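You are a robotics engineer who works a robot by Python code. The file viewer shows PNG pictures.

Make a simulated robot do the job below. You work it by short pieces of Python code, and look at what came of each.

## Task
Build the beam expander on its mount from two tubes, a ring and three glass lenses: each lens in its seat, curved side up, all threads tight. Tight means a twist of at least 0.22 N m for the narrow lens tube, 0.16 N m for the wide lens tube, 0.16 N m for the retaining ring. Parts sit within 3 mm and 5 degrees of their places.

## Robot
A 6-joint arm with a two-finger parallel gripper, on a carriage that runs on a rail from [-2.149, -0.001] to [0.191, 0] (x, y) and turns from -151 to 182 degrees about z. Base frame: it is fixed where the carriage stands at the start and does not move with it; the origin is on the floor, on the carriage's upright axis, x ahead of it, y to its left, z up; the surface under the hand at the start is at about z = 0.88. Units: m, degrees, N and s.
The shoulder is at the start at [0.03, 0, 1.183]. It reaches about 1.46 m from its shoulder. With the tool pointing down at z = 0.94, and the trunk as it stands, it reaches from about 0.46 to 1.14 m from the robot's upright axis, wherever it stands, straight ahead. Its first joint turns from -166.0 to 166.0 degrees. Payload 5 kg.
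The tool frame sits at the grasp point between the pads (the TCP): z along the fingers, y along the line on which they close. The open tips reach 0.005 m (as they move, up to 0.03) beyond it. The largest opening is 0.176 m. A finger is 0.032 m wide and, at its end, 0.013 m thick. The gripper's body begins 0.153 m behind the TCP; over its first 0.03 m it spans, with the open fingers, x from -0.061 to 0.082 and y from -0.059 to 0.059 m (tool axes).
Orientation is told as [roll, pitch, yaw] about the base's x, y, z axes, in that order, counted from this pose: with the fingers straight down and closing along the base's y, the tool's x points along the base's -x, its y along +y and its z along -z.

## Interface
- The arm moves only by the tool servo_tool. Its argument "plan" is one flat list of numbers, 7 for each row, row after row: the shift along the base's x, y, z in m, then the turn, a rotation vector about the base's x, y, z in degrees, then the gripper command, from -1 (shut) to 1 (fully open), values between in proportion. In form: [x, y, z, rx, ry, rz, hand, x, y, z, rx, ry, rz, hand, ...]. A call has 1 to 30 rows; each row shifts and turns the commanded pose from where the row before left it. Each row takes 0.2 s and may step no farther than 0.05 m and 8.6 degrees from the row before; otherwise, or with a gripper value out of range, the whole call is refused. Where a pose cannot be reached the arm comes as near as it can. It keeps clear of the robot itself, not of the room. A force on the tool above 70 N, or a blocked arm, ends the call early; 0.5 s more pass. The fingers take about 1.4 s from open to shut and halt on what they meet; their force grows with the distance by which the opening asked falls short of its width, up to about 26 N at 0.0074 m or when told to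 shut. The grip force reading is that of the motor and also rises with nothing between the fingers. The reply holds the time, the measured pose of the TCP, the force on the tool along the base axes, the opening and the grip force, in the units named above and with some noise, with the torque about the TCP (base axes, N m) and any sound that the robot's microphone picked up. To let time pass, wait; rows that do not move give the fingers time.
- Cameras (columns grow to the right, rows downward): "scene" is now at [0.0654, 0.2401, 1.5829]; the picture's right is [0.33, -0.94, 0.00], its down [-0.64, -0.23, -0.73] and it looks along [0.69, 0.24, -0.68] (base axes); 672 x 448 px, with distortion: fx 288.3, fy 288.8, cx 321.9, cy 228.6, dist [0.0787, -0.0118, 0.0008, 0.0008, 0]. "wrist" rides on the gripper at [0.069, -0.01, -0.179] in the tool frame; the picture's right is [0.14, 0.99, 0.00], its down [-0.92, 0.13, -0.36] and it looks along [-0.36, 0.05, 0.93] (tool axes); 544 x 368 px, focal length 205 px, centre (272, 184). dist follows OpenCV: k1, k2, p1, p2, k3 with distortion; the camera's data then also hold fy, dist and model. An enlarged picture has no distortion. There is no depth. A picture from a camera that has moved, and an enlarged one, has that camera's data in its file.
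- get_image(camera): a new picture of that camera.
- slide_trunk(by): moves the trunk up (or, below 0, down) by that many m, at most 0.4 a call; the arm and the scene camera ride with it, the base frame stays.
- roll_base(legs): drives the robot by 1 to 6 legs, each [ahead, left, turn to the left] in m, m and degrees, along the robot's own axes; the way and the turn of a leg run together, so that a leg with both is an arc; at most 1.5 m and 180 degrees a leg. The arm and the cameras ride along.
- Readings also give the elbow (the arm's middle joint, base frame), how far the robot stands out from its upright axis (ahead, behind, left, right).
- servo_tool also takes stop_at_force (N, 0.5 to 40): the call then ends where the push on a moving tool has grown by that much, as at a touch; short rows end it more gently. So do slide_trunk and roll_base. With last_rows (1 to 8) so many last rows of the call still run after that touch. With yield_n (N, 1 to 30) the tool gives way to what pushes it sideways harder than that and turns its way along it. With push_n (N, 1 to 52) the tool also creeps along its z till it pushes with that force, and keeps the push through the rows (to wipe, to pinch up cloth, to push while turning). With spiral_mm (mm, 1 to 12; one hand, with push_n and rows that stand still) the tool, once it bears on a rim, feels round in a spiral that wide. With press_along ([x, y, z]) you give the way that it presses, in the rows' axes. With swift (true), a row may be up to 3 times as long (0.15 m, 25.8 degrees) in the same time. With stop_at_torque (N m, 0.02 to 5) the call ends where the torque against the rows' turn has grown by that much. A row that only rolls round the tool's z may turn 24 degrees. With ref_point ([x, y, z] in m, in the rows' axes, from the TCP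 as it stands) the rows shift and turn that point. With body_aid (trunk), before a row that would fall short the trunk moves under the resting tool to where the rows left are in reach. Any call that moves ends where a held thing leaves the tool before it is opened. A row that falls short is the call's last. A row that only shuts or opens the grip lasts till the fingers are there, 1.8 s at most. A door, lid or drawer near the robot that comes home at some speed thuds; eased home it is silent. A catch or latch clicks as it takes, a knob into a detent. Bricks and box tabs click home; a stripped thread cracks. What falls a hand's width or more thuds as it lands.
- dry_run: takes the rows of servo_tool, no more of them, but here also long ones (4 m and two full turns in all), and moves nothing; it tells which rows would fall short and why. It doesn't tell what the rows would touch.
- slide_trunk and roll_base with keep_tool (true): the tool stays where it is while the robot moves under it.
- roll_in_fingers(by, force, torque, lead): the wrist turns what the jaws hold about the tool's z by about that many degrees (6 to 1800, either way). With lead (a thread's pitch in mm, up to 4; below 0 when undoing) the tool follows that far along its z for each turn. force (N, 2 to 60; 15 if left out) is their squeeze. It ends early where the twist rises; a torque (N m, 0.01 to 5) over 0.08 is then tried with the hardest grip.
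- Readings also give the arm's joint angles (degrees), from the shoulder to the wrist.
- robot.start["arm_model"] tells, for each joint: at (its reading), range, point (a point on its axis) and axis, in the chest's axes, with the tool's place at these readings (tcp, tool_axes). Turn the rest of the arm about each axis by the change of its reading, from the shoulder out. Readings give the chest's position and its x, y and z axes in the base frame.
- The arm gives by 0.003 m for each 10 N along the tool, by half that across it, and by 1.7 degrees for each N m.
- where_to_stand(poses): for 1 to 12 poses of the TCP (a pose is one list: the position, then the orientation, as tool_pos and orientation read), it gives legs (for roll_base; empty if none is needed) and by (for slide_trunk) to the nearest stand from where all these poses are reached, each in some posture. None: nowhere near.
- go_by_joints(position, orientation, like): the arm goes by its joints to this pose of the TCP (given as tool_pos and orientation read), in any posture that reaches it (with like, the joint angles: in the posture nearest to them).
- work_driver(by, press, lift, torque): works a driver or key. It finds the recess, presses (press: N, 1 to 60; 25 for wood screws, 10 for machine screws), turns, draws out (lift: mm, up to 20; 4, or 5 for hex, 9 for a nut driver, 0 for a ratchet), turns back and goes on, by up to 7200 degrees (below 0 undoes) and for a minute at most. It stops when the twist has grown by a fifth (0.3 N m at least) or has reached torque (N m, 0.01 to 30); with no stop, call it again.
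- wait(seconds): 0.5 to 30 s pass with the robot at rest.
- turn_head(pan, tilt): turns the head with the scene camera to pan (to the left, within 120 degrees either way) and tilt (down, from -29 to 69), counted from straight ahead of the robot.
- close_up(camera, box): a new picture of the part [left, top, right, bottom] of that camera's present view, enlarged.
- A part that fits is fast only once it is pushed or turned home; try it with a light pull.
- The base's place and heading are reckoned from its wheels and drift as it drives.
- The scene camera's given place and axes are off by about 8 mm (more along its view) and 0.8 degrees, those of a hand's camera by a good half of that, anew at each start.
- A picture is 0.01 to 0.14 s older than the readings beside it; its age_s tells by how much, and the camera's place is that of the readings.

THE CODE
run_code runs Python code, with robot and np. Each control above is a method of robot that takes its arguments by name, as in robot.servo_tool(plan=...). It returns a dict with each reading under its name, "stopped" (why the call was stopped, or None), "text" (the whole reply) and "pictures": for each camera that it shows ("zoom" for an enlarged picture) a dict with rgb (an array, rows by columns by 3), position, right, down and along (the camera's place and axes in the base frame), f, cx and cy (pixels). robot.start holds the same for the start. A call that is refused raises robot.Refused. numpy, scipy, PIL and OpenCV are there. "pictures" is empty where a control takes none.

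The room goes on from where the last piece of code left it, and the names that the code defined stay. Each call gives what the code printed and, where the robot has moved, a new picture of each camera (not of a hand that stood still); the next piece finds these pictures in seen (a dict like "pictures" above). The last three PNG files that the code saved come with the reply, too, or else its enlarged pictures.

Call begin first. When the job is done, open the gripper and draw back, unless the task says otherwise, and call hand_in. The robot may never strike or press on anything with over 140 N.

Request:
begin()

```text
The code runs in /workdir/runs/start0.
time_s: 0.0
tool_pos: [0.5766, 0.3631, 1.182]
orientation: [0.1, 0.0, 0.0]
force: [0.1, 0.1, 0.0]
ft_torque: [-0.02, 0.01, 0.04]
finger_gap: 0.176
grasp_force: 0.0
joint angles: [-33.6, 19.9, 0.0, 109.4, 0.0, 50.7, 33.6]
elbow: [0.25, 0.1479, 1.7776]
trunk travel left (down, up): [-0.15, 0.2]
robot x, y, heading: [-0.0033, 0.0021, -0.2]
stands out: [0.647, 2.379, 0.483, 0.247]
chest position: [0.0002, 0.0009, 1.1821]
chest axes: [[1.0, 0.0, 0.0], [0.0, 1.0, 0.0], [0.0, 0.0, 1.0]]
head pan, tilt: [19.4, 42.9]
at 0 s; pictures: scene, wrist
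```

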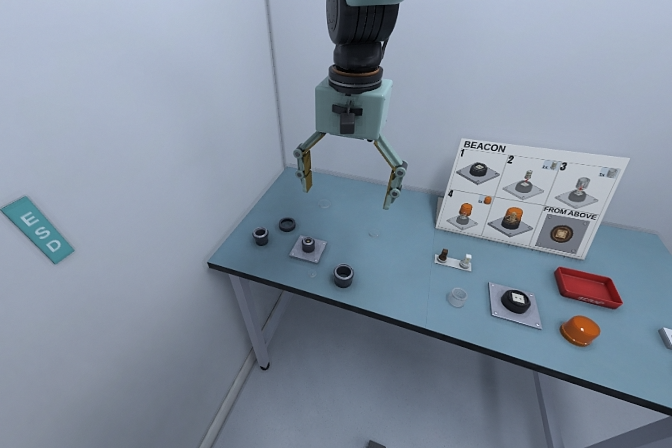

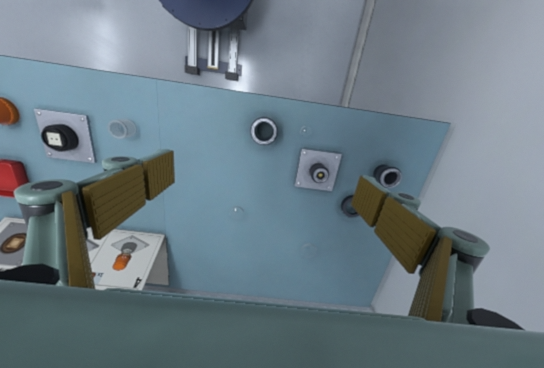

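```python
import json
from PIL import Image
print(robot.start.keys())
for k,v in robot.start.items():
    if k not in('pictures',): print(k, v)
for c,p in robot.start['pictures'].items():
    print(c,{k:v for k,v in p.items() if k!='rgb'})
r=robot.close_up(camera='scene',box=[230,180,400,300])
print(r['text'])
Image.fromarray(r['pictures']['zoom']['rgb']).save('a.png')
print({k:v for k,v in r['pictures']['zoom'].items() if k!='rgb'})
r=robot.close_up(camera='wrist',box=[220,100,420,270])
Image.fromarray(r['pictures']['zoom']['rgb']).save('b.png')
```

```text
dict_keys(['stopped', 'text', 'time_s', 'tool_pos', 'orientation', 'force', 'ft_torque', 'finger_gap', 'grasp_force', 'joint angles', 'elbow', 'trunk travel left (down, up)', 'robot x, y, heading', 'stands out', 'chest position', 'chest axes', 'head pan, tilt', 'pictures', 'arm_model'])
stopped None
text time_s: 0.0
tool_pos: [0.5766, 0.3631, 1.182]
orientation: [0.1, 0.0, 0.0]
force: [0.1, 0.1, 0.0]
ft_torque: [-0.02, 0.01, 0.04]
finger_gap: 0.176
grasp_force: 0.0
joint angles: [-33.6, 19.9, 0.0, 109.4, 0.0, 50.7, 33.6]
elbow: [0.25, 0.1479, 1.7776]
trunk travel left (down, up): [-0.15, 0.2]
robot x, y, heading: [-0.0033, 0.0021, -0.2]
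stands out: [0.647, 2.379, 0.483, 0.247]
chest position: [0.0002, 0.0009, 1.1821]
chest axes: [[1.0, 0.0, 0.0], [0.0, 1.0, 0.0], [0.0, 0.0, 1.0]]
head pan, tilt: [19.4, 42.9]
time_s 0.0
tool_pos [0.5766, 0.3631, 1.182]
orientation [0.1, 0.0, 0.0]
force [0.1, 0.1, 0.0]
ft_torque [-0.02, 0.01, 0.04]
finger_gap 0.176
grasp_force 0.0
joint angles [-33.6, 19.9, 0.0, 109.4, 0.0, 50.7, 33.6]
elbow [0.25, 0.1479, 1.7776]
trunk travel left (down, up) [-0.15, 0.2]
robot x, y, heading [-0.0033, 0.0021, -0.2]
stands out [0.647, 2.379, 0.483, 0.247]
chest position [0.0002, 0.0009, 1.1821]
chest axes [[1.0, 0.0, 0.0], [0.0, 1.0, 0.0], [0.0, 0.0, 1.0]]
head pan, tilt [19.4, 42.9]
arm_model {'at': [-33.58, 19.87, 0.0, 109.42, 0.0, 50.72, 33.58], 'range': [[-164.0, 164.0], [-84.0, 118.0], [0.0, 0.0], [2.0, 147.0], [-164.0, 164.0], [-115.0, 115.0], [-172.0, 172.0]], 'point': [[0.03, 0.0, -0.178], [0.03, 0.0, 0.0], [0.0852, 0.0366, 0.1833], [0.2492, 0.1455, 0.5956], [0.37, 0.2257, 0.5351], [0.5763, 0.3627, 0.3326], [0.5763, 0.3627, 0.2626]], 'axis': [[0.0, 0.0, -1.0], [-0.5531, 0.8331, 0.0], [0.0, 0.0, 0.0], [-0.5531, 0.8331, 0.0], [0.6448, 0.4281, -0.6332], [-0.5531, 0.8331, 0.0], [0.0, -0.0001, -1.0]], 'slides': [False, False, False, False, False, False, False], 'tcp': [0.5763, 0.3627, -0.0004], 'tool_axes': [[-1.0, -0.0001, 0.0], [-0.0001, 1.0, -0.0001], [0.0, -0.0001, -1.0]]}
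scene {'position': array([0.0654, 0.2401, 1.5829]), 'right': array([ 0.3326, -0.9431,  0.    ]), 'down': array([-0.6422, -0.2265, -0.7323]), 'along': array([ 0.6906,  0.2436, -0.681 ]), 'f': 288.3, 'cx': 321.9, 'cy': 228.6, 'fy': 288.8, 'dist': array([ 0.0787, -0.0118,  0.0008,  0.0008,  0.    ]), 'model': 'radial', 'age_s': 0.017}
wrist {'position': array([0.5078, 0.3527, 1.3618]), 'right': array([-1.369e-01,  9.906e-01, -6.000e-04]), 'down': array([0.9232, 0.1279, 0.3624]), 'along': array([ 0.359,  0.049, -0.932]), 'f': 205.1, 'cx': 272.0, 'cy': 184.0, 'age_s': 0.035}
3.75 times; it has an f, cx and cy of its own
{'position': array([0.0654, 0.2401, 1.5829]), 'right': array([ 0.3326, -0.9431,  0.    ]), 'down': array([-0.6422, -0.2265, -0.7323]), 'along': array([ 0.6906,  0.2436, -0.681 ]), 'f': 1082.5, 'cx': 361.6, 'cy': 181.6, 'age_s': 0.017}
at 0 s; pictures: a.png, b.png
```

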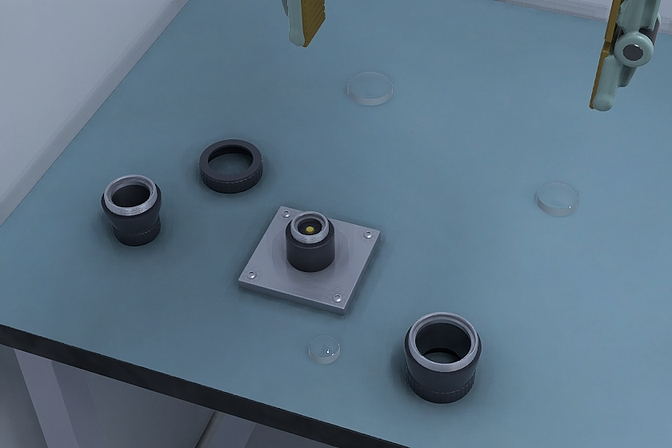

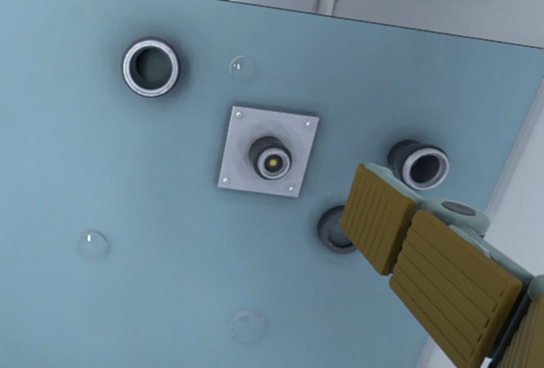

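```python
def zoom(cam,box,name=None):
    r=robot.close_up(camera=cam,box=box)
    p=r['pictures']['zoom']
    if name: Image.fromarray(p['rgb']).save(name)
    return p
def montage(ps,name,cols=2):
    ims=[p['rgb'] if isinstance(p,dict) else p for p in ps]
    h=max(i.shape[0] for i in ims); w=max(i.shape[1] for i in ims)
    rows=(len(ims)+cols-1)//cols
    M=np.zeros((rows*h,cols*w,3),np.uint8)
    for k,i in enumerate(ims):
        M[(k//cols)*h:(k//cols)*h+i.shape[0],(k%cols)*w:(k%cols)*w+i.shape[1]]=i
    Image.fromarray(M).save(name)
z1=zoom('scene',[240,205,352,280]); z2=zoom('scene',[280,235,392,310]); z3=zoom('scene',[295,185,407,260]); z4=zoom('scene',[430,130,640,270])
montage([z1,z2,z3,z4],'a.png')
print(z1['rgb'].shape)
```

```text
(448, 672, 3)
at 0 s; pictures: a.png
```

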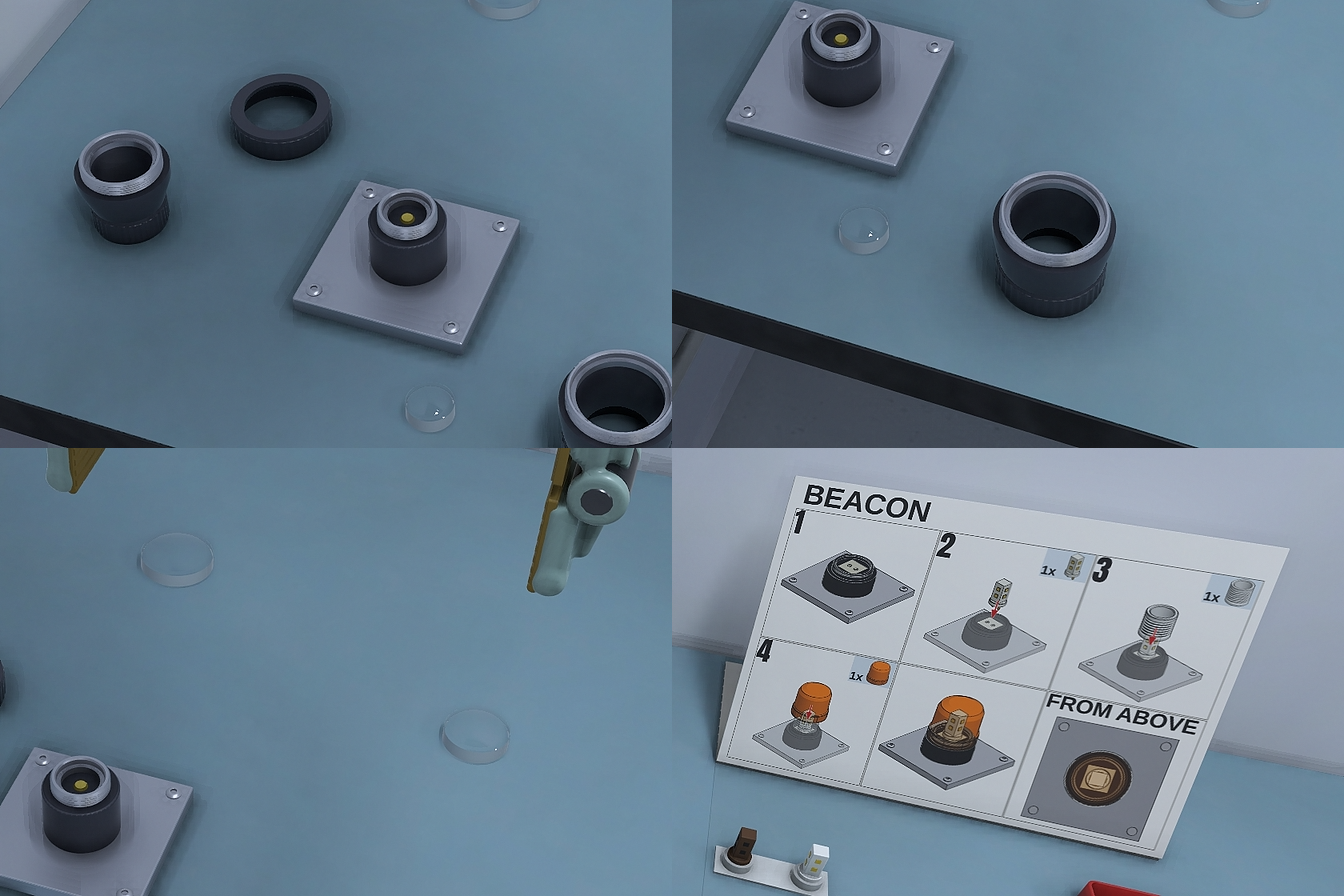

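```python
import cv2, time
from scipy.spatial.transform import Rotation as Rot
from scipy.optimize import least_squares
np.set_printoptions(precision=4,suppress=True,linewidth=160)
R0=np.diag([-1.,1,-1])
def Rof(o): return Rot.from_euler('xyz',o,degrees=True).as_matrix()@R0
def oof(R): return Rot.from_matrix(R@R0.T).as_euler('xyz',degrees=True)
def ray(p,u,v):
    if 'dist' in p and p.get('dist') is not None:
        K=np.array([[p['f'],0,p['cx']],[0,p.get('fy',p['f']),p['cy']],[0,0,1]])
        x,y=cv2.undistortPoints(np.array([[[u,v]]],float),K,np.array(p['dist']))[0,0]
    else:
        x=(u-p['cx'])/p['f']; y=(v-p['cy'])/p['f']
    d=p['right']*x+p['down']*y+p['along']
    return np.array(p['position']),d/np.linalg.norm(d)
def onz(p,u,v,z):
    o,d=ray(p,u,v); return o+d*(z-o[2])/d[2]
def proj(p,X):
    d=np.atleast_2d(X)-p['position']
    z=d@p['along']
    return np.stack([p['cx']+p['f']*(d@p['right'])/z,p['cy']+p['f']*(d@p['down'])/z],-1)
def tri(rays):
    A=np.zeros((3,3));b=np.zeros(3)
    for o,d in rays:
        M=np.eye(3)-np.outer(d,d);A+=M;b+=M@o
    X=np.linalg.solve(A,b)
    return X,[np.linalg.norm(np.cross(X-o,d)) for o,d in rays]
zs=zoom('scene',[230,180,400,300]); zw=zoom('wrist',[220,100,420,270])
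pts={'mount_top':((310,225),(273,162)),'narrow_top':((130,192),(427,168)),'wide_top':((443,338),(150,67)),'small':((324,349),(242,67)),'mid':((557,199),(94,245)),'big':((370,88),(248,325)),
'screw1':((252,274),(308,124)),'screw2':((338,298),(240,114)),'screw3':((368,235),(226,181)),'screw4':((286,213),(291,188))}
for k,(a,b) in pts.items():
    print(k,tri([ray(zs,*a),ray(zw,*b)]))
print('ring',onz(zs,231,160,0.895))
```

```text
mount_top (array([0.6253, 0.4743, 0.9697]), [np.float64(0.006732924050688803), np.float64(0.006732924050688777)])
narrow_top (array([0.6164, 0.6302, 0.9591]), [np.float64(0.009866807935692591), np.float64(0.00986680793569254)])
wide_top (array([0.5554, 0.3466, 0.9653]), [np.float64(0.003521398349196256), np.float64(0.003521398349196329)])
small (array([0.5487, 0.4357, 0.9214]), [np.float64(0.005365411504181437), np.float64(0.005365411504181366)])
mid (array([0.7556, 0.3052, 0.937 ]), [np.float64(0.00014757809506613554), np.float64(0.00014757809506614985)])
big (array([0.8166, 0.4904, 0.963 ]), [np.float64(0.006234370326132892), np.float64(0.006234370326132853)])
screw1 (array([0.5938, 0.5129, 0.9292]), [np.float64(0.0077051427958032695), np.float64(0.007705142795803445)])
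screw2 (array([0.5923, 0.4405, 0.9318]), [np.float64(0.005085340929305357), np.float64(0.005085340929305252)])
screw3 (array([0.6615, 0.4391, 0.9367]), [np.float64(0.005377819880661863), np.float64(0.005377819880661923)])
screw4 (array([0.6602, 0.5097, 0.9379]), [np.float64(0.00803656754903471), np.float64(0.008036567549034423)])
ring [0.7501 0.6137 0.895 ]
at 0 s; pictures: 008_zoom.png, 009_zoom.png
```

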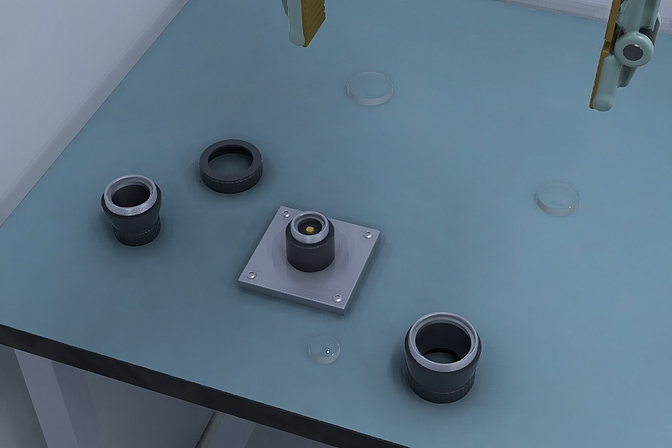

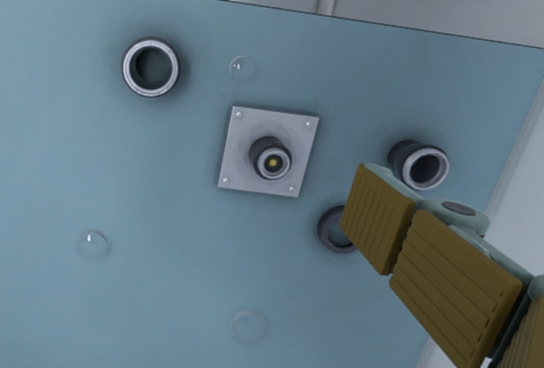

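```python
S={'last':robot.start,'grip':1.0}
def upd(r):
    if 'tool_pos' in r: S['last']=r
    return r
def pose():
    r=S['last']; return np.array(r['tool_pos'],float),Rof(r['orientation'])
def brief(r):
    print('t',r.get('time_s'),'pos',r.get('tool_pos'),'ori',r.get('orientation'),'F',r.get('force'),'T',r.get('ft_torque'),'gap',r.get('finger_gap'),'gf',r.get('grasp_force'),'stop',r.get('stopped'))
    known=('time_s','tool_pos','orientation','force:','ft_torque','finger_gap','grasp_force','joint angles','elbow','trunk travel','robot x','stands out','chest','head pan')
    for l in r['text'].split('\n'):
        if not l.startswith(known): print('   |',l)
def rows(dp,rv,g,step=0.03,astep=7.0,n=None):
    dp=np.array(dp,float);rv=np.array(rv,float)
    if n is None: n=max(1,int(np.ceil(np.linalg.norm(dp)/step-1e-9)),int(np.ceil(np.linalg.norm(rv)/astep-1e-9)))
    return [list(dp/n)+list(rv/n)+[g] for _ in range(n)]
def run(rs,quiet=False,**kw):
    r=None
    for i in range(0,len(rs),30):
        r=upd(robot.servo_tool(plan=[float(x) for row in rs[i:i+30] for x in row],**kw))
        S['grip']=rs[min(i+29,len(rs)-1)][6]
        if r['stopped']: break
    if not quiet: brief(r)
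    return r
def rel(dp=(0,0,0),rv=(0,0,0),g=None,step=0.03,astep=7.0,still=0,quiet=False,**kw):
    g=S['grip'] if g is None else g
    return run(rows(dp,rv,g,step,astep)+[[0,0,0,0,0,0,g]]*still,quiet=quiet,**kw)
def goto(p=None,o=None,g=None,step=0.03,astep=7.0,still=0,quiet=False,**kw):
    P,R=pose()
    dp=np.zeros(3) if p is None else np.array(p,float)-P
    if o is None: rv=np.zeros(3)
    else:
        Rt=Rof(o) if np.ndim(o)==1 else o
        rv=Rot.from_matrix(Rt@R.T).as_rotvec(degrees=True)
    return rel(dp,rv,g,step,astep,still,quiet,**kw)
def gval(w): return float(np.clip(2*w/0.176-1,-1,1))
r=goto([0.62,0.47,1.06],[0,0,0],still=2)
print(r['text'])
print(r['pictures'].keys())
rr=robot.get_image(camera='wrist'); print(rr.keys(), rr['text'])
```

```text
t 1.8 pos [0.6191, 0.4708, 1.0608] ori [-0.2, 0.1, 0.1] F [1.1, 0.6, 0.3] T [0.0, -0.05, -0.04] gap 0.176 gf 0.0 stop None
   | mean force: [0.03, 0.93, -1.14]
   | joints allow a turn about the tool's z of: [130.0, -210.0]
time_s: 1.8
tool_pos: [0.6191, 0.4708, 1.0608]
orientation: [-0.2, 0.1, 0.1]
force: [1.1, 0.6, 0.3]
mean force: [0.03, 0.93, -1.14]
ft_torque: [0.0, -0.05, -0.04]
finger_gap: 0.176
grasp_force: 0.0
joint angles: [-38.6, 33.4, 0.0, 102.5, -0.1, 44.3, 38.7]
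elbow: [0.3418, 0.2453, 1.6992]
joints allow a turn about the tool's z of: [130.0, -210.0]
trunk travel left (down, up): [-0.15, 0.2]
robot x, y, heading: [-0.0033, 0.0021, -0.2]
stands out: [0.692, 2.379, 0.59, 0.247]
chest position: [0.0001, 0.0009, 1.1822]
chest axes: [[1.0, 0.0, 0.0], [0.0, 1.0, 0.0], [0.0, 0.0, 1.0]]
head pan, tilt: [19.4, 42.9]
dict_keys([])
dict_keys(['stopped', 'text', 'taken', 'pictures']) taken
at 2 s; pictures: scene, wrist
```

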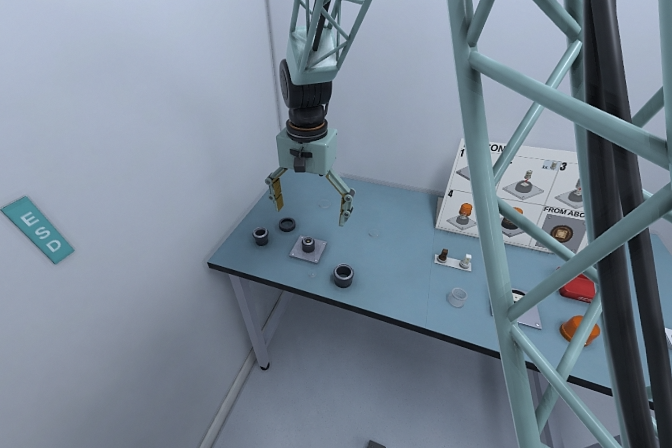

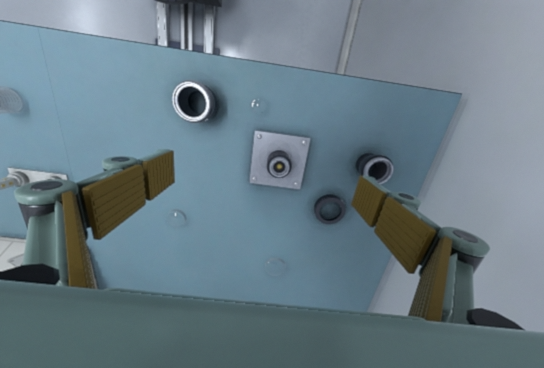

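```python
def wcam_nom():
    P,R=pose()
    Rc=np.array([[0.137,0.9906,0.0],[-0.9232,0.1279,-0.3624],[-0.359,0.049,0.932]])
    return {'position':P+R@np.array([0.069,-0.01,-0.179]),'right':R@Rc[0],'down':R@Rc[1],'along':R@Rc[2],'f':205.1,'cx':272.,'cy':184.}
def zoom_at(X,k=5.0,name=None):
    c=wcam_nom(); u,v=proj(c,np.array(X))[0]
    w=544/k;h=368/k
    l=float(np.clip(u-w/2,0,544-w)); t=float(np.clip(v-h/2,0,368-h))
    p=zoom('wrist',[l,t,l+w,t+h],name)
    P,R=pose(); p['P']=P; p['R']=R
    return p
M=np.array([0.622,0.478,0.91])
views=[]
views.append(zoom_at(M,4))
print({k:v for k,v in views[0].items() if k!='rgb'})
for p,o in [([0.62,0.47,1.0],[0,0,0]),([0.62,0.47,1.0],[0,0,45]),([0.62,0.47,1.0],[0,0,90])]:
    r=goto(p,o,still=3)
    views.append(zoom_at(M,4))
    print(r['joint angles'])
montage(views,'a.png')
```

```text
{'position': array([0.5523, 0.4607, 1.2413]), 'right': array([-0.1392,  0.9903, -0.0027]), 'down': array([0.9232, 0.1308, 0.3615]), 'along': array([ 0.3583,  0.0479, -0.9324]), 'f': 820.6, 'cx': 253.2, 'cy': 308.4, 'age_s': 0.026, 'P': array([0.6191, 0.4708, 1.0608]), 'R': array([[-1.    , -0.0018, -0.0017],
       [-0.0017,  1.    , -0.0035],
       [ 0.0017, -0.0035, -1.    ]])}
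t 3.1 pos [0.621, 0.4687, 1.0015] ori [0.0, 0.0, 0.0] F [0.3, -0.3, 0.0] T [0.0, -0.03, -0.04] gap 0.176 gf 0.0 stop None
   | mean force: [0.09, 0.0, -0.28]
   | joints allow a turn about the tool's z of: [130.0, -210.0]
[-38.4, 37.0, 0.0, 104.5, 0.0, 38.4, 38.4]
t 5.2 pos [0.6196, 0.4702, 0.9994] ori [0.1, 0.0, 45.1] F [0.1, 1.0, 0.2] T [0.04, -0.01, 0.03] gap 0.176 gf 0.0 stop None
   | mean force: [-0.11, 0.16, -0.24]
   | joints allow a turn about the tool's z of: [180.0, -160.0]
[-38.5, 37.2, 0.0, 104.7, 0.1, 38.2, -6.5]
t 7.3 pos [0.6195, 0.4703, 0.9996] ori [0.1, 0.0, 90.0] F [0.2, -0.6, -0.2] T [0.01, 0.03, -0.02] gap 0.176 gf 0.0 stop None
   | mean force: [-0.08, -0.13, -0.21]
   | joints allow a turn about the tool's z of: [220.0, -120.0]
[-38.5, 37.2, 0.0, 104.6, 0.1, 38.3, -51.4]
at 7 s; pictures: scene, wrist, a.png
```

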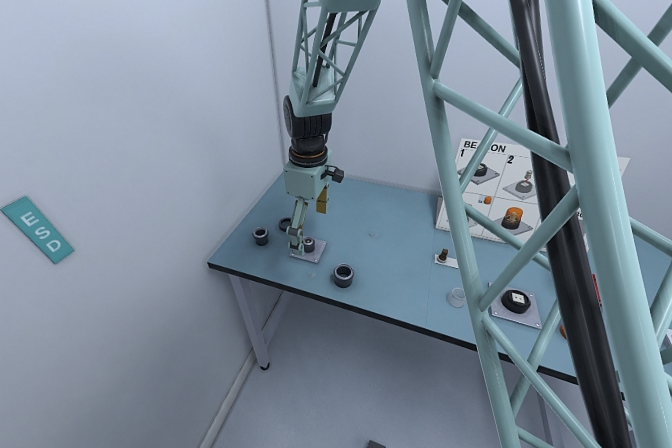

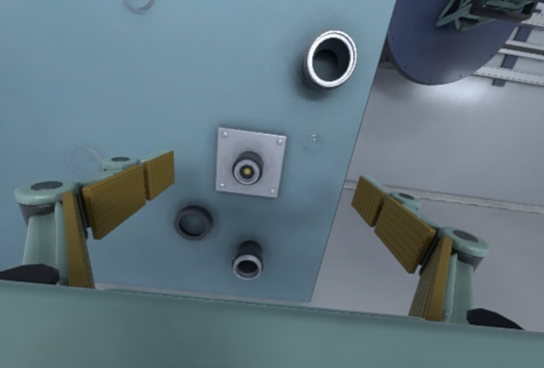

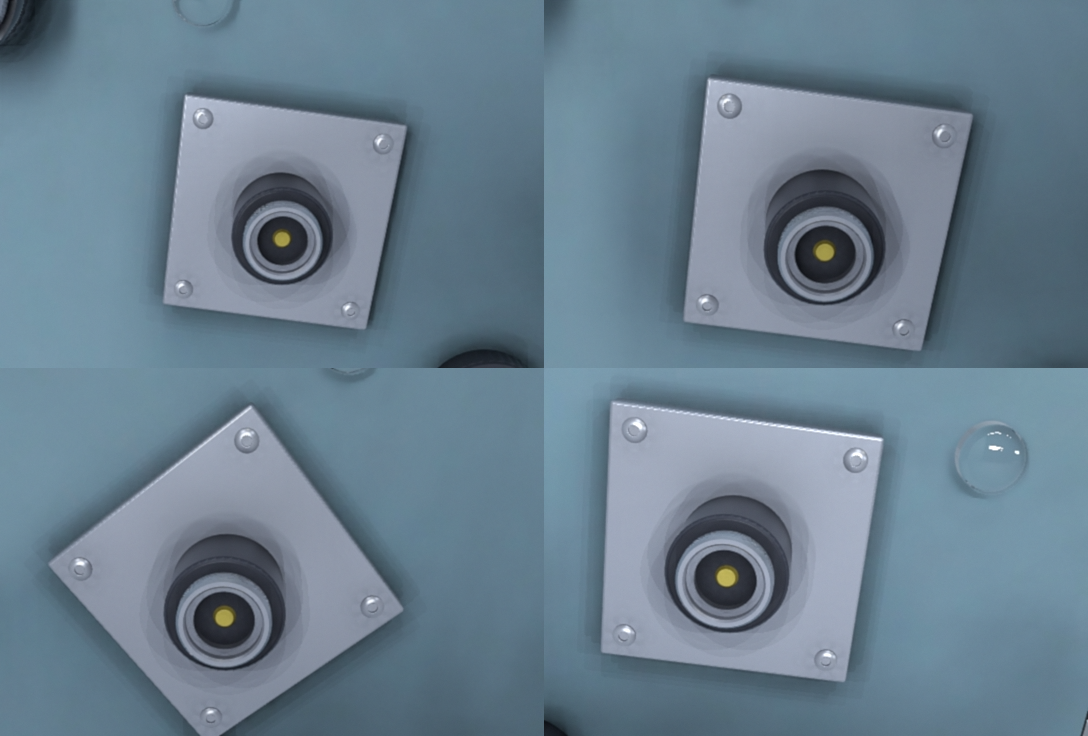

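```python
for p,o in [([0.62,0.47,1.0],[0,0,135]),([0.62,0.47,1.0],[0,0,180]),([0.66,0.44,1.05],[0,0,130]),([0.57,0.50,1.02],[0,0,60]),([0.62,0.40,1.0],[0,0,0]),([0.62,0.47,1.0],[0,0,-45]),([0.62,0.47,1.0],[0,0,-90]),([0.58,0.47,1.02],[0,-20,0]),([0.64,0.47,1.02],[0,15,0]),([0.62,0.42,1.03],[15,0,0]),([0.70,0.47,1.03],[0,0,0]),([0.62,0.47,1.12],[0,0,0])]:
    r=goto(p,o,still=3,quiet=True)
    if r['stopped']: brief(r);break
    views.append(zoom_at(M,3.5))
    print(r['tool_pos'],r['orientation'],r['joint angles'])
montage([cv2.resize(v['rgb'],None,fx=.75,fy=.75) for v in views[4:]],'a.png',3)
```

```text
[0.6218, 0.4698, 0.9993] [0.1, 0.0, 134.7] [-38.5, 37.2, 0.0, 104.5, 0.0, 38.5, -96.2]
[0.6195, 0.4693, 1.0007] [-0.1, -0.3, -180.0] [-38.5, 37.0, 0.0, 104.6, 0.4, 38.5, -141.9]
[0.6596, 0.4393, 1.0499] [0.1, 0.2, 130.0] [-35.0, 35.0, 0.0, 100.9, -0.3, 44.3, -94.8]
[0.5706, 0.5009, 1.0201] [-0.4, 0.1, 60.0] [-43.0, 34.7, 0.0, 106.5, -0.7, 38.8, -16.4]
[0.6197, 0.3999, 1.0016] [0.0, -0.1, 0.1] [-34.2, 34.5, 0.0, 110.3, -0.1, 35.1, 34.3]
[0.6202, 0.47, 1.0004] [0.2, 0.1, -44.9] [-38.5, 37.0, 0.0, 104.7, 0.3, 38.0, 83.2]
[0.6199, 0.4698, 0.9996] [0.3, 0.2, -90.0] [-38.6, 37.0, 0.0, 104.9, -0.1, 37.7, 128.6]
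[0.5785, 0.469, 1.0204] [-0.1, -20.2, 0.0] [-47.3, 30.6, 0.0, 120.0, -44.7, 21.2, 88.1]
[0.6414, 0.4709, 1.0191] [-0.1, 14.9, -0.2] [-34.1, 42.2, 0.0, 91.5, 9.6, 59.1, 28.4]
[0.6194, 0.4203, 1.0294] [15.3, 0.0, 0.2] [-29.5, 31.3, 0.0, 114.6, 27.7, 29.4, 5.6]
[0.7017, 0.4695, 1.0302] [-0.2, -0.2, 0.1] [-35.1, 39.5, 0.0, 94.1, -0.3, 46.4, 35.4]
[0.619, 0.4701, 1.1201] [-0.2, 0.1, -0.1] [-38.7, 30.3, 0.0, 99.8, -0.2, 50.1, 38.9]
at 34 s; pictures: scene, wrist, a.png
```

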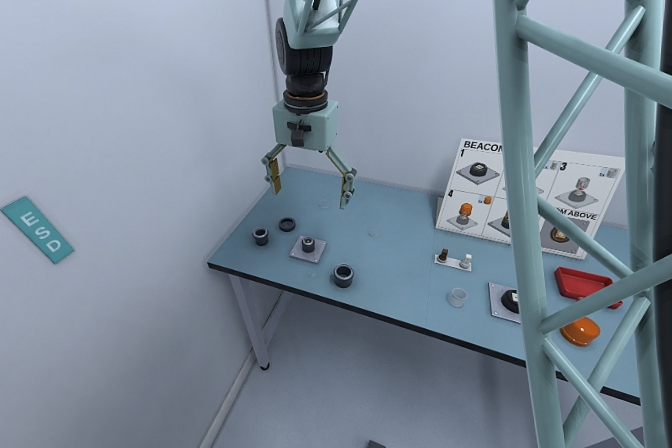

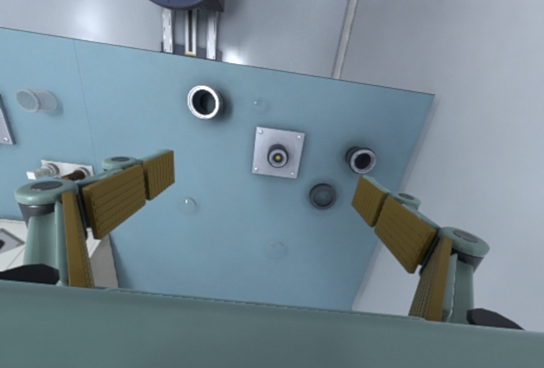

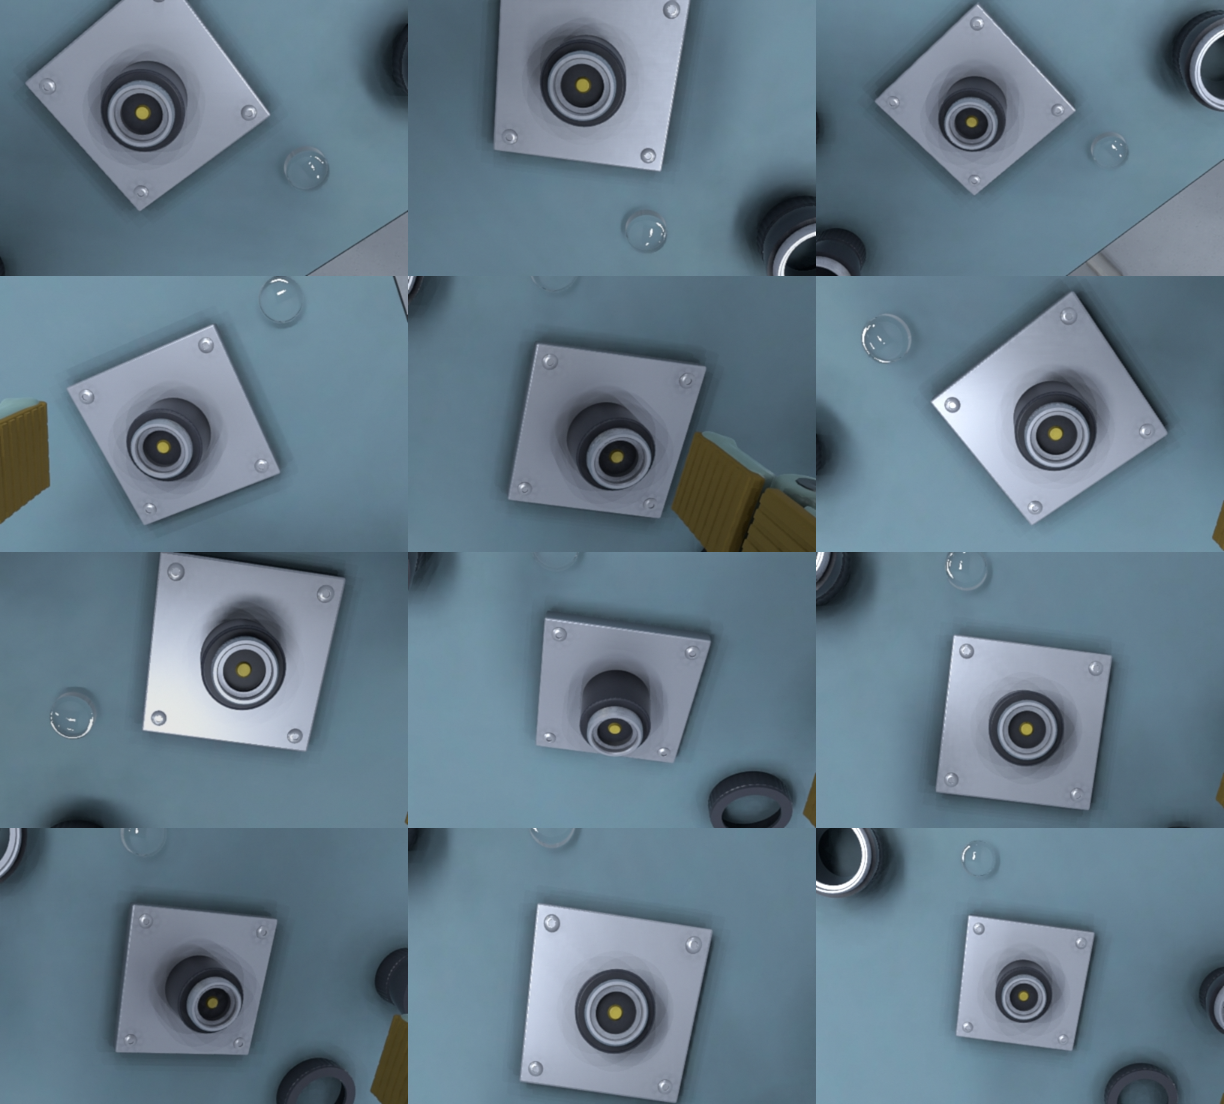

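```python
def camR(p): return np.stack([p['right'],p['down'],p['along']],1)
for v in views:
    print(v['R'].T@(v['position']-v['P']), Rot.from_matrix(v['R'].T@camR(v)).as_rotvec(degrees=True))
for i in range(4):
    p=robot.get_image(camera='wrist')['pictures']['wrist']
    print(p['position'],p['along'],p['right'])
for i in range(4):
    r=upd(robot.wait(seconds=0.5)); p=robot.get_image(camera='wrist')['pictures']['wrist']
    print(r['tool_pos'],r['orientation'],r['joint angles'],p['position'],p['along'],p['right'])
def yellow(v):
    im=v['rgb'].astype(float)
    s=(im[...,0]+im[...,1])/2-im[...,2]
    m=((s>45)&(im[...,1]>125)&(im[...,1]>0.82*im[...,0])).astype(np.uint8)
    n,lab,st,ce=cv2.connectedComponentsWithStats(m)
    c=[(i,st[i,4]) for i in range(1,n) if 60<st[i,4]<700]
    i=max(c,key=lambda t:t[1])[0]
    return ce[i]+0.5,st[i,4]
Y=[yellow(v) for v in views]
print(Y)
```

```text
[ 0.0671 -0.0106 -0.1803] [-17.5464 -15.2343  81.0842]
[ 0.0684 -0.0085 -0.1793] [-17.3397 -15.3019  81.0546]
[ 0.0675 -0.0105 -0.1786] [-17.3823 -15.2292  81.1433]
[ 0.0678 -0.0119 -0.1787] [-17.4366 -15.2014  81.151 ]
[ 0.0682 -0.0093 -0.1795] [-17.482  -15.0394  81.065 ]
[ 0.069  -0.0105 -0.1799] [-17.311  -15.1522  80.9505]
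[ 0.0693 -0.0112 -0.18  ] [-17.543  -15.2937  81.0744]
[ 0.0686 -0.0096 -0.1792] [-17.36   -15.251   81.0243]
[ 0.0689 -0.0091 -0.179 ] [-17.3916 -15.2262  81.1789]
[ 0.0681 -0.0088 -0.1795] [-17.381  -15.1573  81.1152]
[ 0.0688 -0.0099 -0.1786] [-17.4345 -15.2535  81.0553]
[ 0.0683 -0.0091 -0.1792] [-17.5652 -15.1584  81.0702]
[ 0.07   -0.0093 -0.1803] [-17.5419 -15.0768  81.0967]
[ 0.0688 -0.009  -0.1788] [-17.4976 -15.3278  81.0137]
[ 0.0689 -0.0085 -0.1792] [-17.3796 -15.1855  81.1903]
[ 0.0681 -0.0101 -0.179 ] [-17.5103 -15.2819  80.978 ]
[0.5512 0.4607 1.2993] [ 0.3587  0.046  -0.9323] [-0.1374  0.9905 -0.0039]
[0.5512 0.4607 1.2993] [ 0.3587  0.046  -0.9323] [-0.1374  0.9905 -0.0039]
[0.5512 0.4607 1.2993] [ 0.3587  0.046  -0.9323] [-0.1374  0.9905 -0.0039]
[0.5512 0.4607 1.2993] [ 0.3587  0.046  -0.9323] [-0.1374  0.9905 -0.0039]
[0.6189, 0.47, 1.12] [-0.3, 0.2, -0.1] [-38.7, 30.3, 0.0, 99.7, -0.1, 50.2, 38.9] [0.5515 0.4607 1.2993] [ 0.3571  0.0456 -0.9329] [-0.1372  0.9905 -0.004 ]
[0.6189, 0.47, 1.12] [-0.3, 0.2, -0.1] [-38.7, 30.3, 0.0, 99.7, -0.1, 50.2, 38.9] [0.5515 0.4607 1.2993] [ 0.3571  0.0457 -0.9329] [-0.1372  0.9905 -0.004 ]
[0.6189, 0.47, 1.12] [-0.3, 0.2, -0.1] [-38.7, 30.3, 0.0, 99.7, -0.1, 50.2, 38.9] [0.5515 0.4607 1.2993] [ 0.3571  0.0457 -0.9329] [-0.1371  0.9905 -0.004 ]
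[0.6189, 0.47, 1.12] [-0.3, 0.2, -0.1] [-38.7, 30.3, 0.0, 99.7, -0.1, 50.2, 38.9] [0.5515 0.4607 1.2993] [ 0.3571  0.0456 -0.9329] [-0.1372  0.9905 -0.004 ]
Traceback (most recent call last):
  File "code7", line 19, in <module>
    Y=[yellow(v) for v in views]
       ~~~~~~^^^
  File "code7", line 17, in yellow
    i=max(c,key=lambda t:t[1])[0]
      ~~~^^^^^^^^^^^^^^^^^^^^^
ValueError: max() iterable argument is empty
at 36 s; pictures: scene, wrist
```

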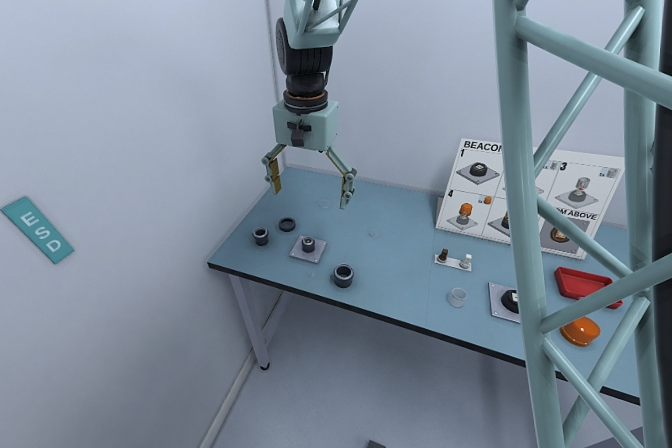

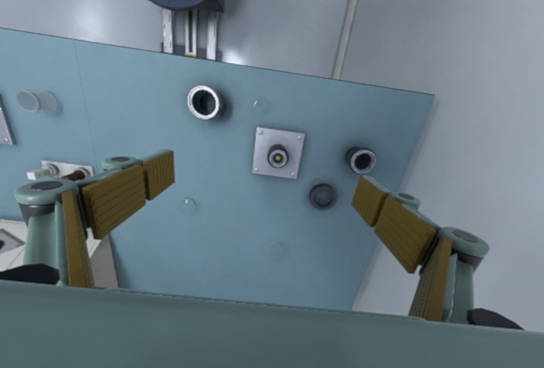

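```python
def yellow(v):
    im=v['rgb'].astype(float)
    s=(im[...,0]+im[...,1])/2-im[...,2]
    m=((s>35)&(im[...,1]>0.86*im[...,0])).astype(np.uint8)
    n,lab,st,ce=cv2.connectedComponentsWithStats(m)
    g=proj(v,M)[0]
    c=[(i,np.linalg.norm(ce[i]-g)) for i in range(1,n) if 60<st[i,4]<900]
    i=min(c,key=lambda t:t[1])[0]
    mm=cv2.dilate((lab==i).astype(np.uint8),np.ones((5,5)))>0
    top=np.percentile(s[lab==i],70)
    w=np.clip((s-0.45*top)/(0.3*top),0,1)*mm
    yy,xx=np.mgrid[:s.shape[0],:s.shape[1]]
    return np.array([(w*xx).sum(),(w*yy).sum()])/w.sum()+0.5,w.sum()
Y=[yellow(v) for v in views]
print([(y[0].round(1),round(y[1])) for y in Y])
tc0=np.mean([v['R'].T@(v['position']-v['P']) for v in views],0)
Rc0=Rot.from_matrix([v['R'].T@camR(v) for v in views]).mean().as_matrix()
print(tc0,Rc0)
def corr(v,x,mode=0):
    if mode==0: C=camR(v); o=v['position']
    else: C=v['R']@Rc0; o=v['P']+v['R']@tc0
    C2=C@Rot.from_rotvec(x[3:6]).as_matrix(); o2=o+C@x[:3]
    q=dict(v); q.update(position=o2,right=C2[:,0],down=C2[:,1],along=C2[:,2]); return q
for mode in (0,1):
    def res(x):
        return np.concatenate([proj(corr(v,x,mode),x[6:9])[0]-y[0] for v,y in zip(views,Y)]+[x[:3]/0.005*0.3,x[3:6]/0.009*0.3])
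    s=least_squares(res,np.r_[np.zeros(6),M],x_scale=0.001)
    print(mode,s.x,np.degrees(s.x[3:6]),np.std(s.fun[:-6]));print(s.fun[:-6].reshape(-1,2).T.round(1))
```

```text
[(array([282.1, 238.8]), 198), (array([280.5, 251.6]), 281), (array([224.5, 248.9]), 289), (array([182.7, 208.8]), 311), (array([190.3, 150.3]), 249), (array([233.3, 113.7]), 259), (array([207.8, 162.6]), 151), (array([217.9, 228. ]), 198), (array([278.5, 241.2]), 195), (array([319.8, 210.3]), 230), (array([324.9, 157.3]), 257), (array([275.5, 235.7]), 149), (array([280.7, 236.1]), 199), (array([283.2, 233.1]), 147), (array([276.5, 246.1]), 241), (array([276.9, 224.1]), 113)]
[ 0.0685 -0.0097 -0.1793] [[ 0.1376 -0.9232 -0.3588]
 [ 0.9905  0.1284  0.0496]
 [ 0.0003 -0.3622  0.9321]]
0 [ 0.0044  0.0033 -0.0049 -0.0048  0.0033  0.0046  0.6459  0.4904  0.9225] [-0.2748  0.1875  0.2661] 1.4192977478597997
[[-0.5 -0.3  0.6  3.6 -2.4 -0.5  0.2 -1.4 -0.6 -0.5  2.3 -0.3 -2.1  0.1 -0.2  1.4]
 [-3.2 -0.1 -1.2 -2.2  0.6  0.7  0.7  2.1  1.5 -1.1 -1.   1.   1.3  0.8  1.   0.1]]
1 [ 0.0057  0.0001 -0.0043 -0.0128 -0.0026  0.0086  0.6457  0.4898  0.9204] [-0.7305 -0.151   0.4943] 1.1713946305186262
[[-2.5  0.7 -2.1 -1.2  2.4 -1.6 -0.1 -0.4 -0.7  0.5  0.5  2.4  0.7 -0.2  1.4  1. ]
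 [ 0.4  0.  -0.8 -2.1  1.8  0.4  0.1  1.5 -0.7  0.4  0.3 -0.  -0.6  0.2 -0.5 -0. ]]
at 36 s; pictures: none, as the robot has not moved
```

```python
from scipy.ndimage import map_coordinates, gaussian_filter
xc=s.x[:6].copy()
c0=[(185,95),(407,126),(367,329),(164,302)]; c1=[(165,78),(429,114),(377,350),(140,321)]
c3=[(883-544,438-368),(846-544,681-368),(601-544,652-368),(611-544,401-368)]
CN=[]
for a,b,c in zip(c0,c1,c3):
    X,e=tri([ray(corr(views[0],xc,1),*a),ray(corr(views[1],xc,1),*b),ray(corr(views[3],xc,1),*c)]); print(X,np.round(e,4)); CN.append(X)
CN=np.array(CN); print(np.linalg.norm(CN-np.roll(CN,1,0),axis=1),CN.mean(0))
```

```text
[0.5974 0.4429 0.8892] [0.0005 0.0004 0.0001]
[0.5976 0.538  0.8908] [0.0006 0.0005 0.0002]
[0.6937 0.5383 0.889 ] [0.0009 0.001  0.0002]
[0.6926 0.4423 0.8897] [0.001  0.0009 0.0002]
[0.0952 0.0951 0.0962 0.096 ] [0.6453 0.4904 0.8897]
at 36 s; pictures: none, as the robot has not moved
```

```python
def gray(v):
    if 'g' not in v: v['g']=gaussian_filter(v['rgb'].astype(float).mean(2),0.7)
    return v['g']
def find_edges(v,uv,nrm,rng=5,sign=0,thr=4):
    g=gray(v); ts=np.arange(-rng-1,rng+1.01,0.25)
    pts=uv[:,None,:]+nrm[:,None,:]*ts[None,:,None]
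    prof=map_coordinates(g,[pts[...,1]-0.5,pts[...,0]-0.5],order=1,mode='nearest')
    d=prof[:,8:]-prof[:,:-8]; tt=ts[4:-4]
    d=np.abs(d) if sign==0 else d*sign
    i=d.argmax(1); ok=(i>0)&(i<d.shape[1]-1)&(d.max(1)>thr)
    ok&=(uv[:,0]>rng+2)&(uv[:,0]<g.shape[1]-rng-2)&(uv[:,1]>rng+2)&(uv[:,1]<g.shape[0]-rng-2)
    out=np.zeros(len(uv))
    for k in range(len(uv)):
        a=max(0,i[k]-4);b=min(d.shape[1],i[k]+5)
        w=np.clip(d[k,a:b]-0.7*d[k,i[k]],0,None)
        out[k]=(w*tt[a:b]).sum()/max(w.sum(),1e-9)
    return uv+nrm*out[:,None],ok
def mkcam(v,x,dv=np.zeros(6),mode=1,fs=1.0):
    if mode==1: R=v['R'];P=v['P']
    else: R=camR(v)@Rc0.T; P=v['position']-R@tc0
    R=Rot.from_rotvec(dv[3:]).as_matrix()@R; P=P+dv[:3]
    C=R@Rc0; o=P+R@tc0+C@x[:3]; C2=C@Rot.from_rotvec(x[3:6]).as_matrix()
    return dict(rgb=v['rgb'],g=gray(v),position=o,right=C2[:,0],down=C2[:,1],along=C2[:,2],f=v['f']*fs,cx=v['cx'],cy=v['cy'])
def plate(pp):
    cx,cy,z,a,h=pp
    c,s_=np.cos(a),np.sin(a)
    return np.array([[cx+c*i*h-s_*j*h,cy+s_*i*h+c*j*h,z] for i,j in((-1,-1),(-1,1),(1,1),(1,-1))])
pp=np.array([0.6453,0.4904,0.8897,0,0.0478]); yd=np.array([0.6457,0.4898,0.9204]); x=xc.copy(); DV=np.zeros((len(views),6))
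def measure(rng):
    E=[]
    for v,dv in zip(views,DV):
        c=mkcam(v,x,dv); q=proj(c,plate(pp)); e=[]
        for k in range(4):
            a,b=q[k],q[(k+1)%4]; t=np.linspace(0.06,0.94,24)[:,None]; uv=a+(b-a)*t
            n=np.array([(b-a)[1],-(b-a)[0]]);n/=np.linalg.norm(n)
            if n@(uv.mean(0)-q.mean(0))<0:n=-n
            m,ok=find_edges(c,uv,np.tile(n,(24,1)),rng,-1,8); e.append(m[ok])
        E.append(e)
    return E
def resid(z,E,sp=0.0005,sr=0.002):
    x_=z[:6];pp_=z[6:11];yd_=z[11:14];DV_=z[14:].reshape(-1,6);out=[]
    for v,dv,e,y in zip(views,DV_,E,Y):
        c=mkcam(v,x_,dv); q=proj(c,plate(pp_))
        for k in range(4):
            a,b=q[k],q[(k+1)%4];n=np.array([(b-a)[1],-(b-a)[0]]);n/=np.linalg.norm(n)
            out.append((e[k]-a)@n/1.0)
        out.append((proj(c,yd_)[0]-y[0])/0.3)
    out+= [DV_[:,:3].ravel()/sp,DV_[:,3:].ravel()/sr,x_[:3]/0.005,x_[3:]/0.009]
    return np.concatenate(out)
for rng in (7,4,3):
    E=measure(rng)
    s2=least_squares(resid,np.r_[x,pp,yd,DV.ravel()],args=(E,),x_scale=0.001,loss='soft_l1',max_nfev=15)
    x=s2.x[:6];pp=s2.x[6:11];yd=s2.x[11:14];DV=s2.x[14:].reshape(-1,6)
    print(x,np.degrees(x[3:]),pp,yd,np.median(np.abs(s2.fun)))
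print(np.c_[DV[:,:3]*1000,np.degrees(DV[:,3:])].round(2))
cov=np.linalg.inv(s2.jac.T@s2.jac); print(np.sqrt(np.diag(cov))[:14]*1000)
```

```text
[ 0.0049  0.0009 -0.0022 -0.0082  0.0007  0.0059] [-0.4695  0.04    0.3401] [ 0.6455  0.49    0.8876 -0.0029  0.0479] [0.6454 0.4897 0.9194] 0.12458573869971896
[ 0.0048  0.0009 -0.0021 -0.0081  0.0007  0.0059] [-0.4642  0.0428  0.3406] [ 0.6455  0.49    0.8876 -0.0029  0.0479] [0.6454 0.4897 0.9193] 0.13130636630048118
[ 0.0048  0.0009 -0.0021 -0.0081  0.0007  0.006 ] [-0.4616  0.0423  0.3413] [ 0.6455  0.49    0.8875 -0.003   0.0479] [0.6454 0.4897 0.9194] 0.13062029171556722
[[ 0.11 -1.07  0.39 -0.04 -0.05 -0.03]
 [-0.01  0.19 -0.55  0.01  0.02  0.04]
 [ 0.4  -0.54 -0.63 -0.06  0.   -0.04]
 [ 0.3  -0.65 -0.4  -0.07 -0.03 -0.05]
 [-1.09 -0.5   0.17 -0.04  0.02  0.02]
 [-0.15  0.33  0.36  0.02 -0.01  0.01]
 [-0.16  0.26  0.06  0.04  0.02  0.02]
 [ 0.21  0.03  0.29  0.01 -0.05  0.02]
 [ 0.17  0.26 -0.98  0.01 -0.   -0.02]
 [ 0.05  0.01 -0.13 -0.02 -0.01 -0.02]
 [ 0.01 -0.13  0.15 -0.04 -0.04  0.02]
 [-0.02  0.82 -0.71  0.04  0.03  0.04]
 [-0.18  0.05  1.    0.04  0.02  0.01]
 [ 0.22 -0.16 -0.33 -0.05 -0.07  0.02]
 [-0.6   0.4   0.95  0.02  0.07 -0.1 ]
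 [ 0.03  0.12  0.24  0.02 -0.03  0.  ]]
[0.4385 0.619  1.5966 1.2749 1.7559 3.7587 0.2393 0.2469 1.1652 4.0385 0.191  0.2343 0.243  1.1672]
at 36 s; pictures: none, as the robot has not moved
```

```python
am=robot.start['arm_model']
def fk(r):
    q=np.array(r['joint angles'])-np.array(am['at'])
    P=np.array(am['tcp']);R=np.array(am['tool_axes']).T
    for i in reversed(range(7)):
        a=np.array(am['axis'][i]); 
        if np.linalg.norm(a)<0.5: continue
        Q=Rot.from_rotvec(a/np.linalg.norm(a)*q[i],degrees=True).as_matrix(); o=np.array(am['point'][i])
        P=Q@(P-o)+o; R=Q@R
    return P+np.array(r['chest position']),R
for v,dv in zip(views,DV):
    R=camR(v)@Rc0.T; P=v['position']-R@tc0
    Rt=Rot.from_rotvec(dv[3:]).as_matrix()@v['R']
    print((-dv[:3]*1000).round(2),((P-v['P']-dv[:3])*1000).round(2),Rot.from_matrix(R@Rt.T).as_rotvec(degrees=True).round(2), ((v['position']-(v['P']+dv[:3]+Rt@tc0))*1000).round(2))
print(fk(S['last']),pose())
```

```text
[-0.11  1.07 -0.39] [1.49 0.38 0.72] [ 0.1  -0.03  0.02] [1.4  0.04 0.67]
[ 0.01 -0.19  0.55] [0.1  0.65 0.48] [-0.14 -0.02 -0.04] [0.02 1.13 0.5 ]
[-0.4   0.54  0.63] [ 0.92  0.54 -0.13] [ 0.01 -0.01 -0.03] [ 0.85  0.53 -0.14]
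[-0.3   0.65  0.4 ] [ 1.88  1.3  -0.23] [ 0.06  0.04 -0.02] [ 2.    1.11 -0.31]
[ 1.09  0.5  -0.17] [ 0.47 -0.11 -0.08] [-0.12  0.    0.02] [0.49 0.27 0.01]
[ 0.15 -0.33 -0.36] [1.   0.55 0.12] [ 0.06 -0.1   0.12] [0.65 0.5  0.24]
[ 0.16 -0.26 -0.06] [1.46 0.3  0.71] [ 0.04  0.07 -0.03] [1.67 0.16 0.63]
[-0.21 -0.03 -0.29] [-0.22 -0.22 -0.43] [-0.07 -0.02  0.02] [-0.25  0.   -0.37]
[-0.17 -0.26  0.98] [-0.66  0.19  0.63] [-0.04  0.03 -0.08] [-0.58  0.41  0.68]
[-0.05 -0.01  0.13] [0.65 0.54 0.23] [ 0.07  0.07 -0.01] [0.89 0.35 0.34]
[-0.01  0.13 -0.15] [-0.22  0.39 -0.83] [ 0.01  0.07 -0.01] [ 0.01  0.36 -0.82]
[ 0.02 -0.82  0.71] [0.3  0.18 0.73] [ 0.06 -0.07  0.02] [ 0.13 -0.    0.57]
[ 0.18 -0.05 -1.  ] [-1.13  0.88  0.3 ] [ 0.1   0.02 -0.04] [-1.09  0.56  0.28]
[-0.22  0.16  0.33] [-0.18  0.91  0.12] [ 0.01 -0.05 -0.01] [-0.33  0.88  0.06]
[ 0.6  -0.4  -0.95] [ 0.01  0.67 -1.16] [-0.03 -0.   -0.  ] [-0.    0.77 -1.15]
[-0.03 -0.12 -0.24] [ 0.64 -0.47 -0.41] [-0.03 -0.07  0.09] [ 0.45 -0.46 -0.49]
(array([0.6196, 0.4725, 1.1194]), array([[-1.    ,  0.0023, -0.0017],
       [ 0.0023,  1.    , -0.0032],
       [ 0.0017, -0.0032, -1.    ]])) (array([0.6189, 0.47  , 1.12  ]), array([[-1.    ,  0.0017, -0.0035],
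       [ 0.0017,  1.    , -0.0052],
       [ 0.0035, -0.0052, -1.    ]]))
at 36 s; pictures: none, as the robot has not moved
```

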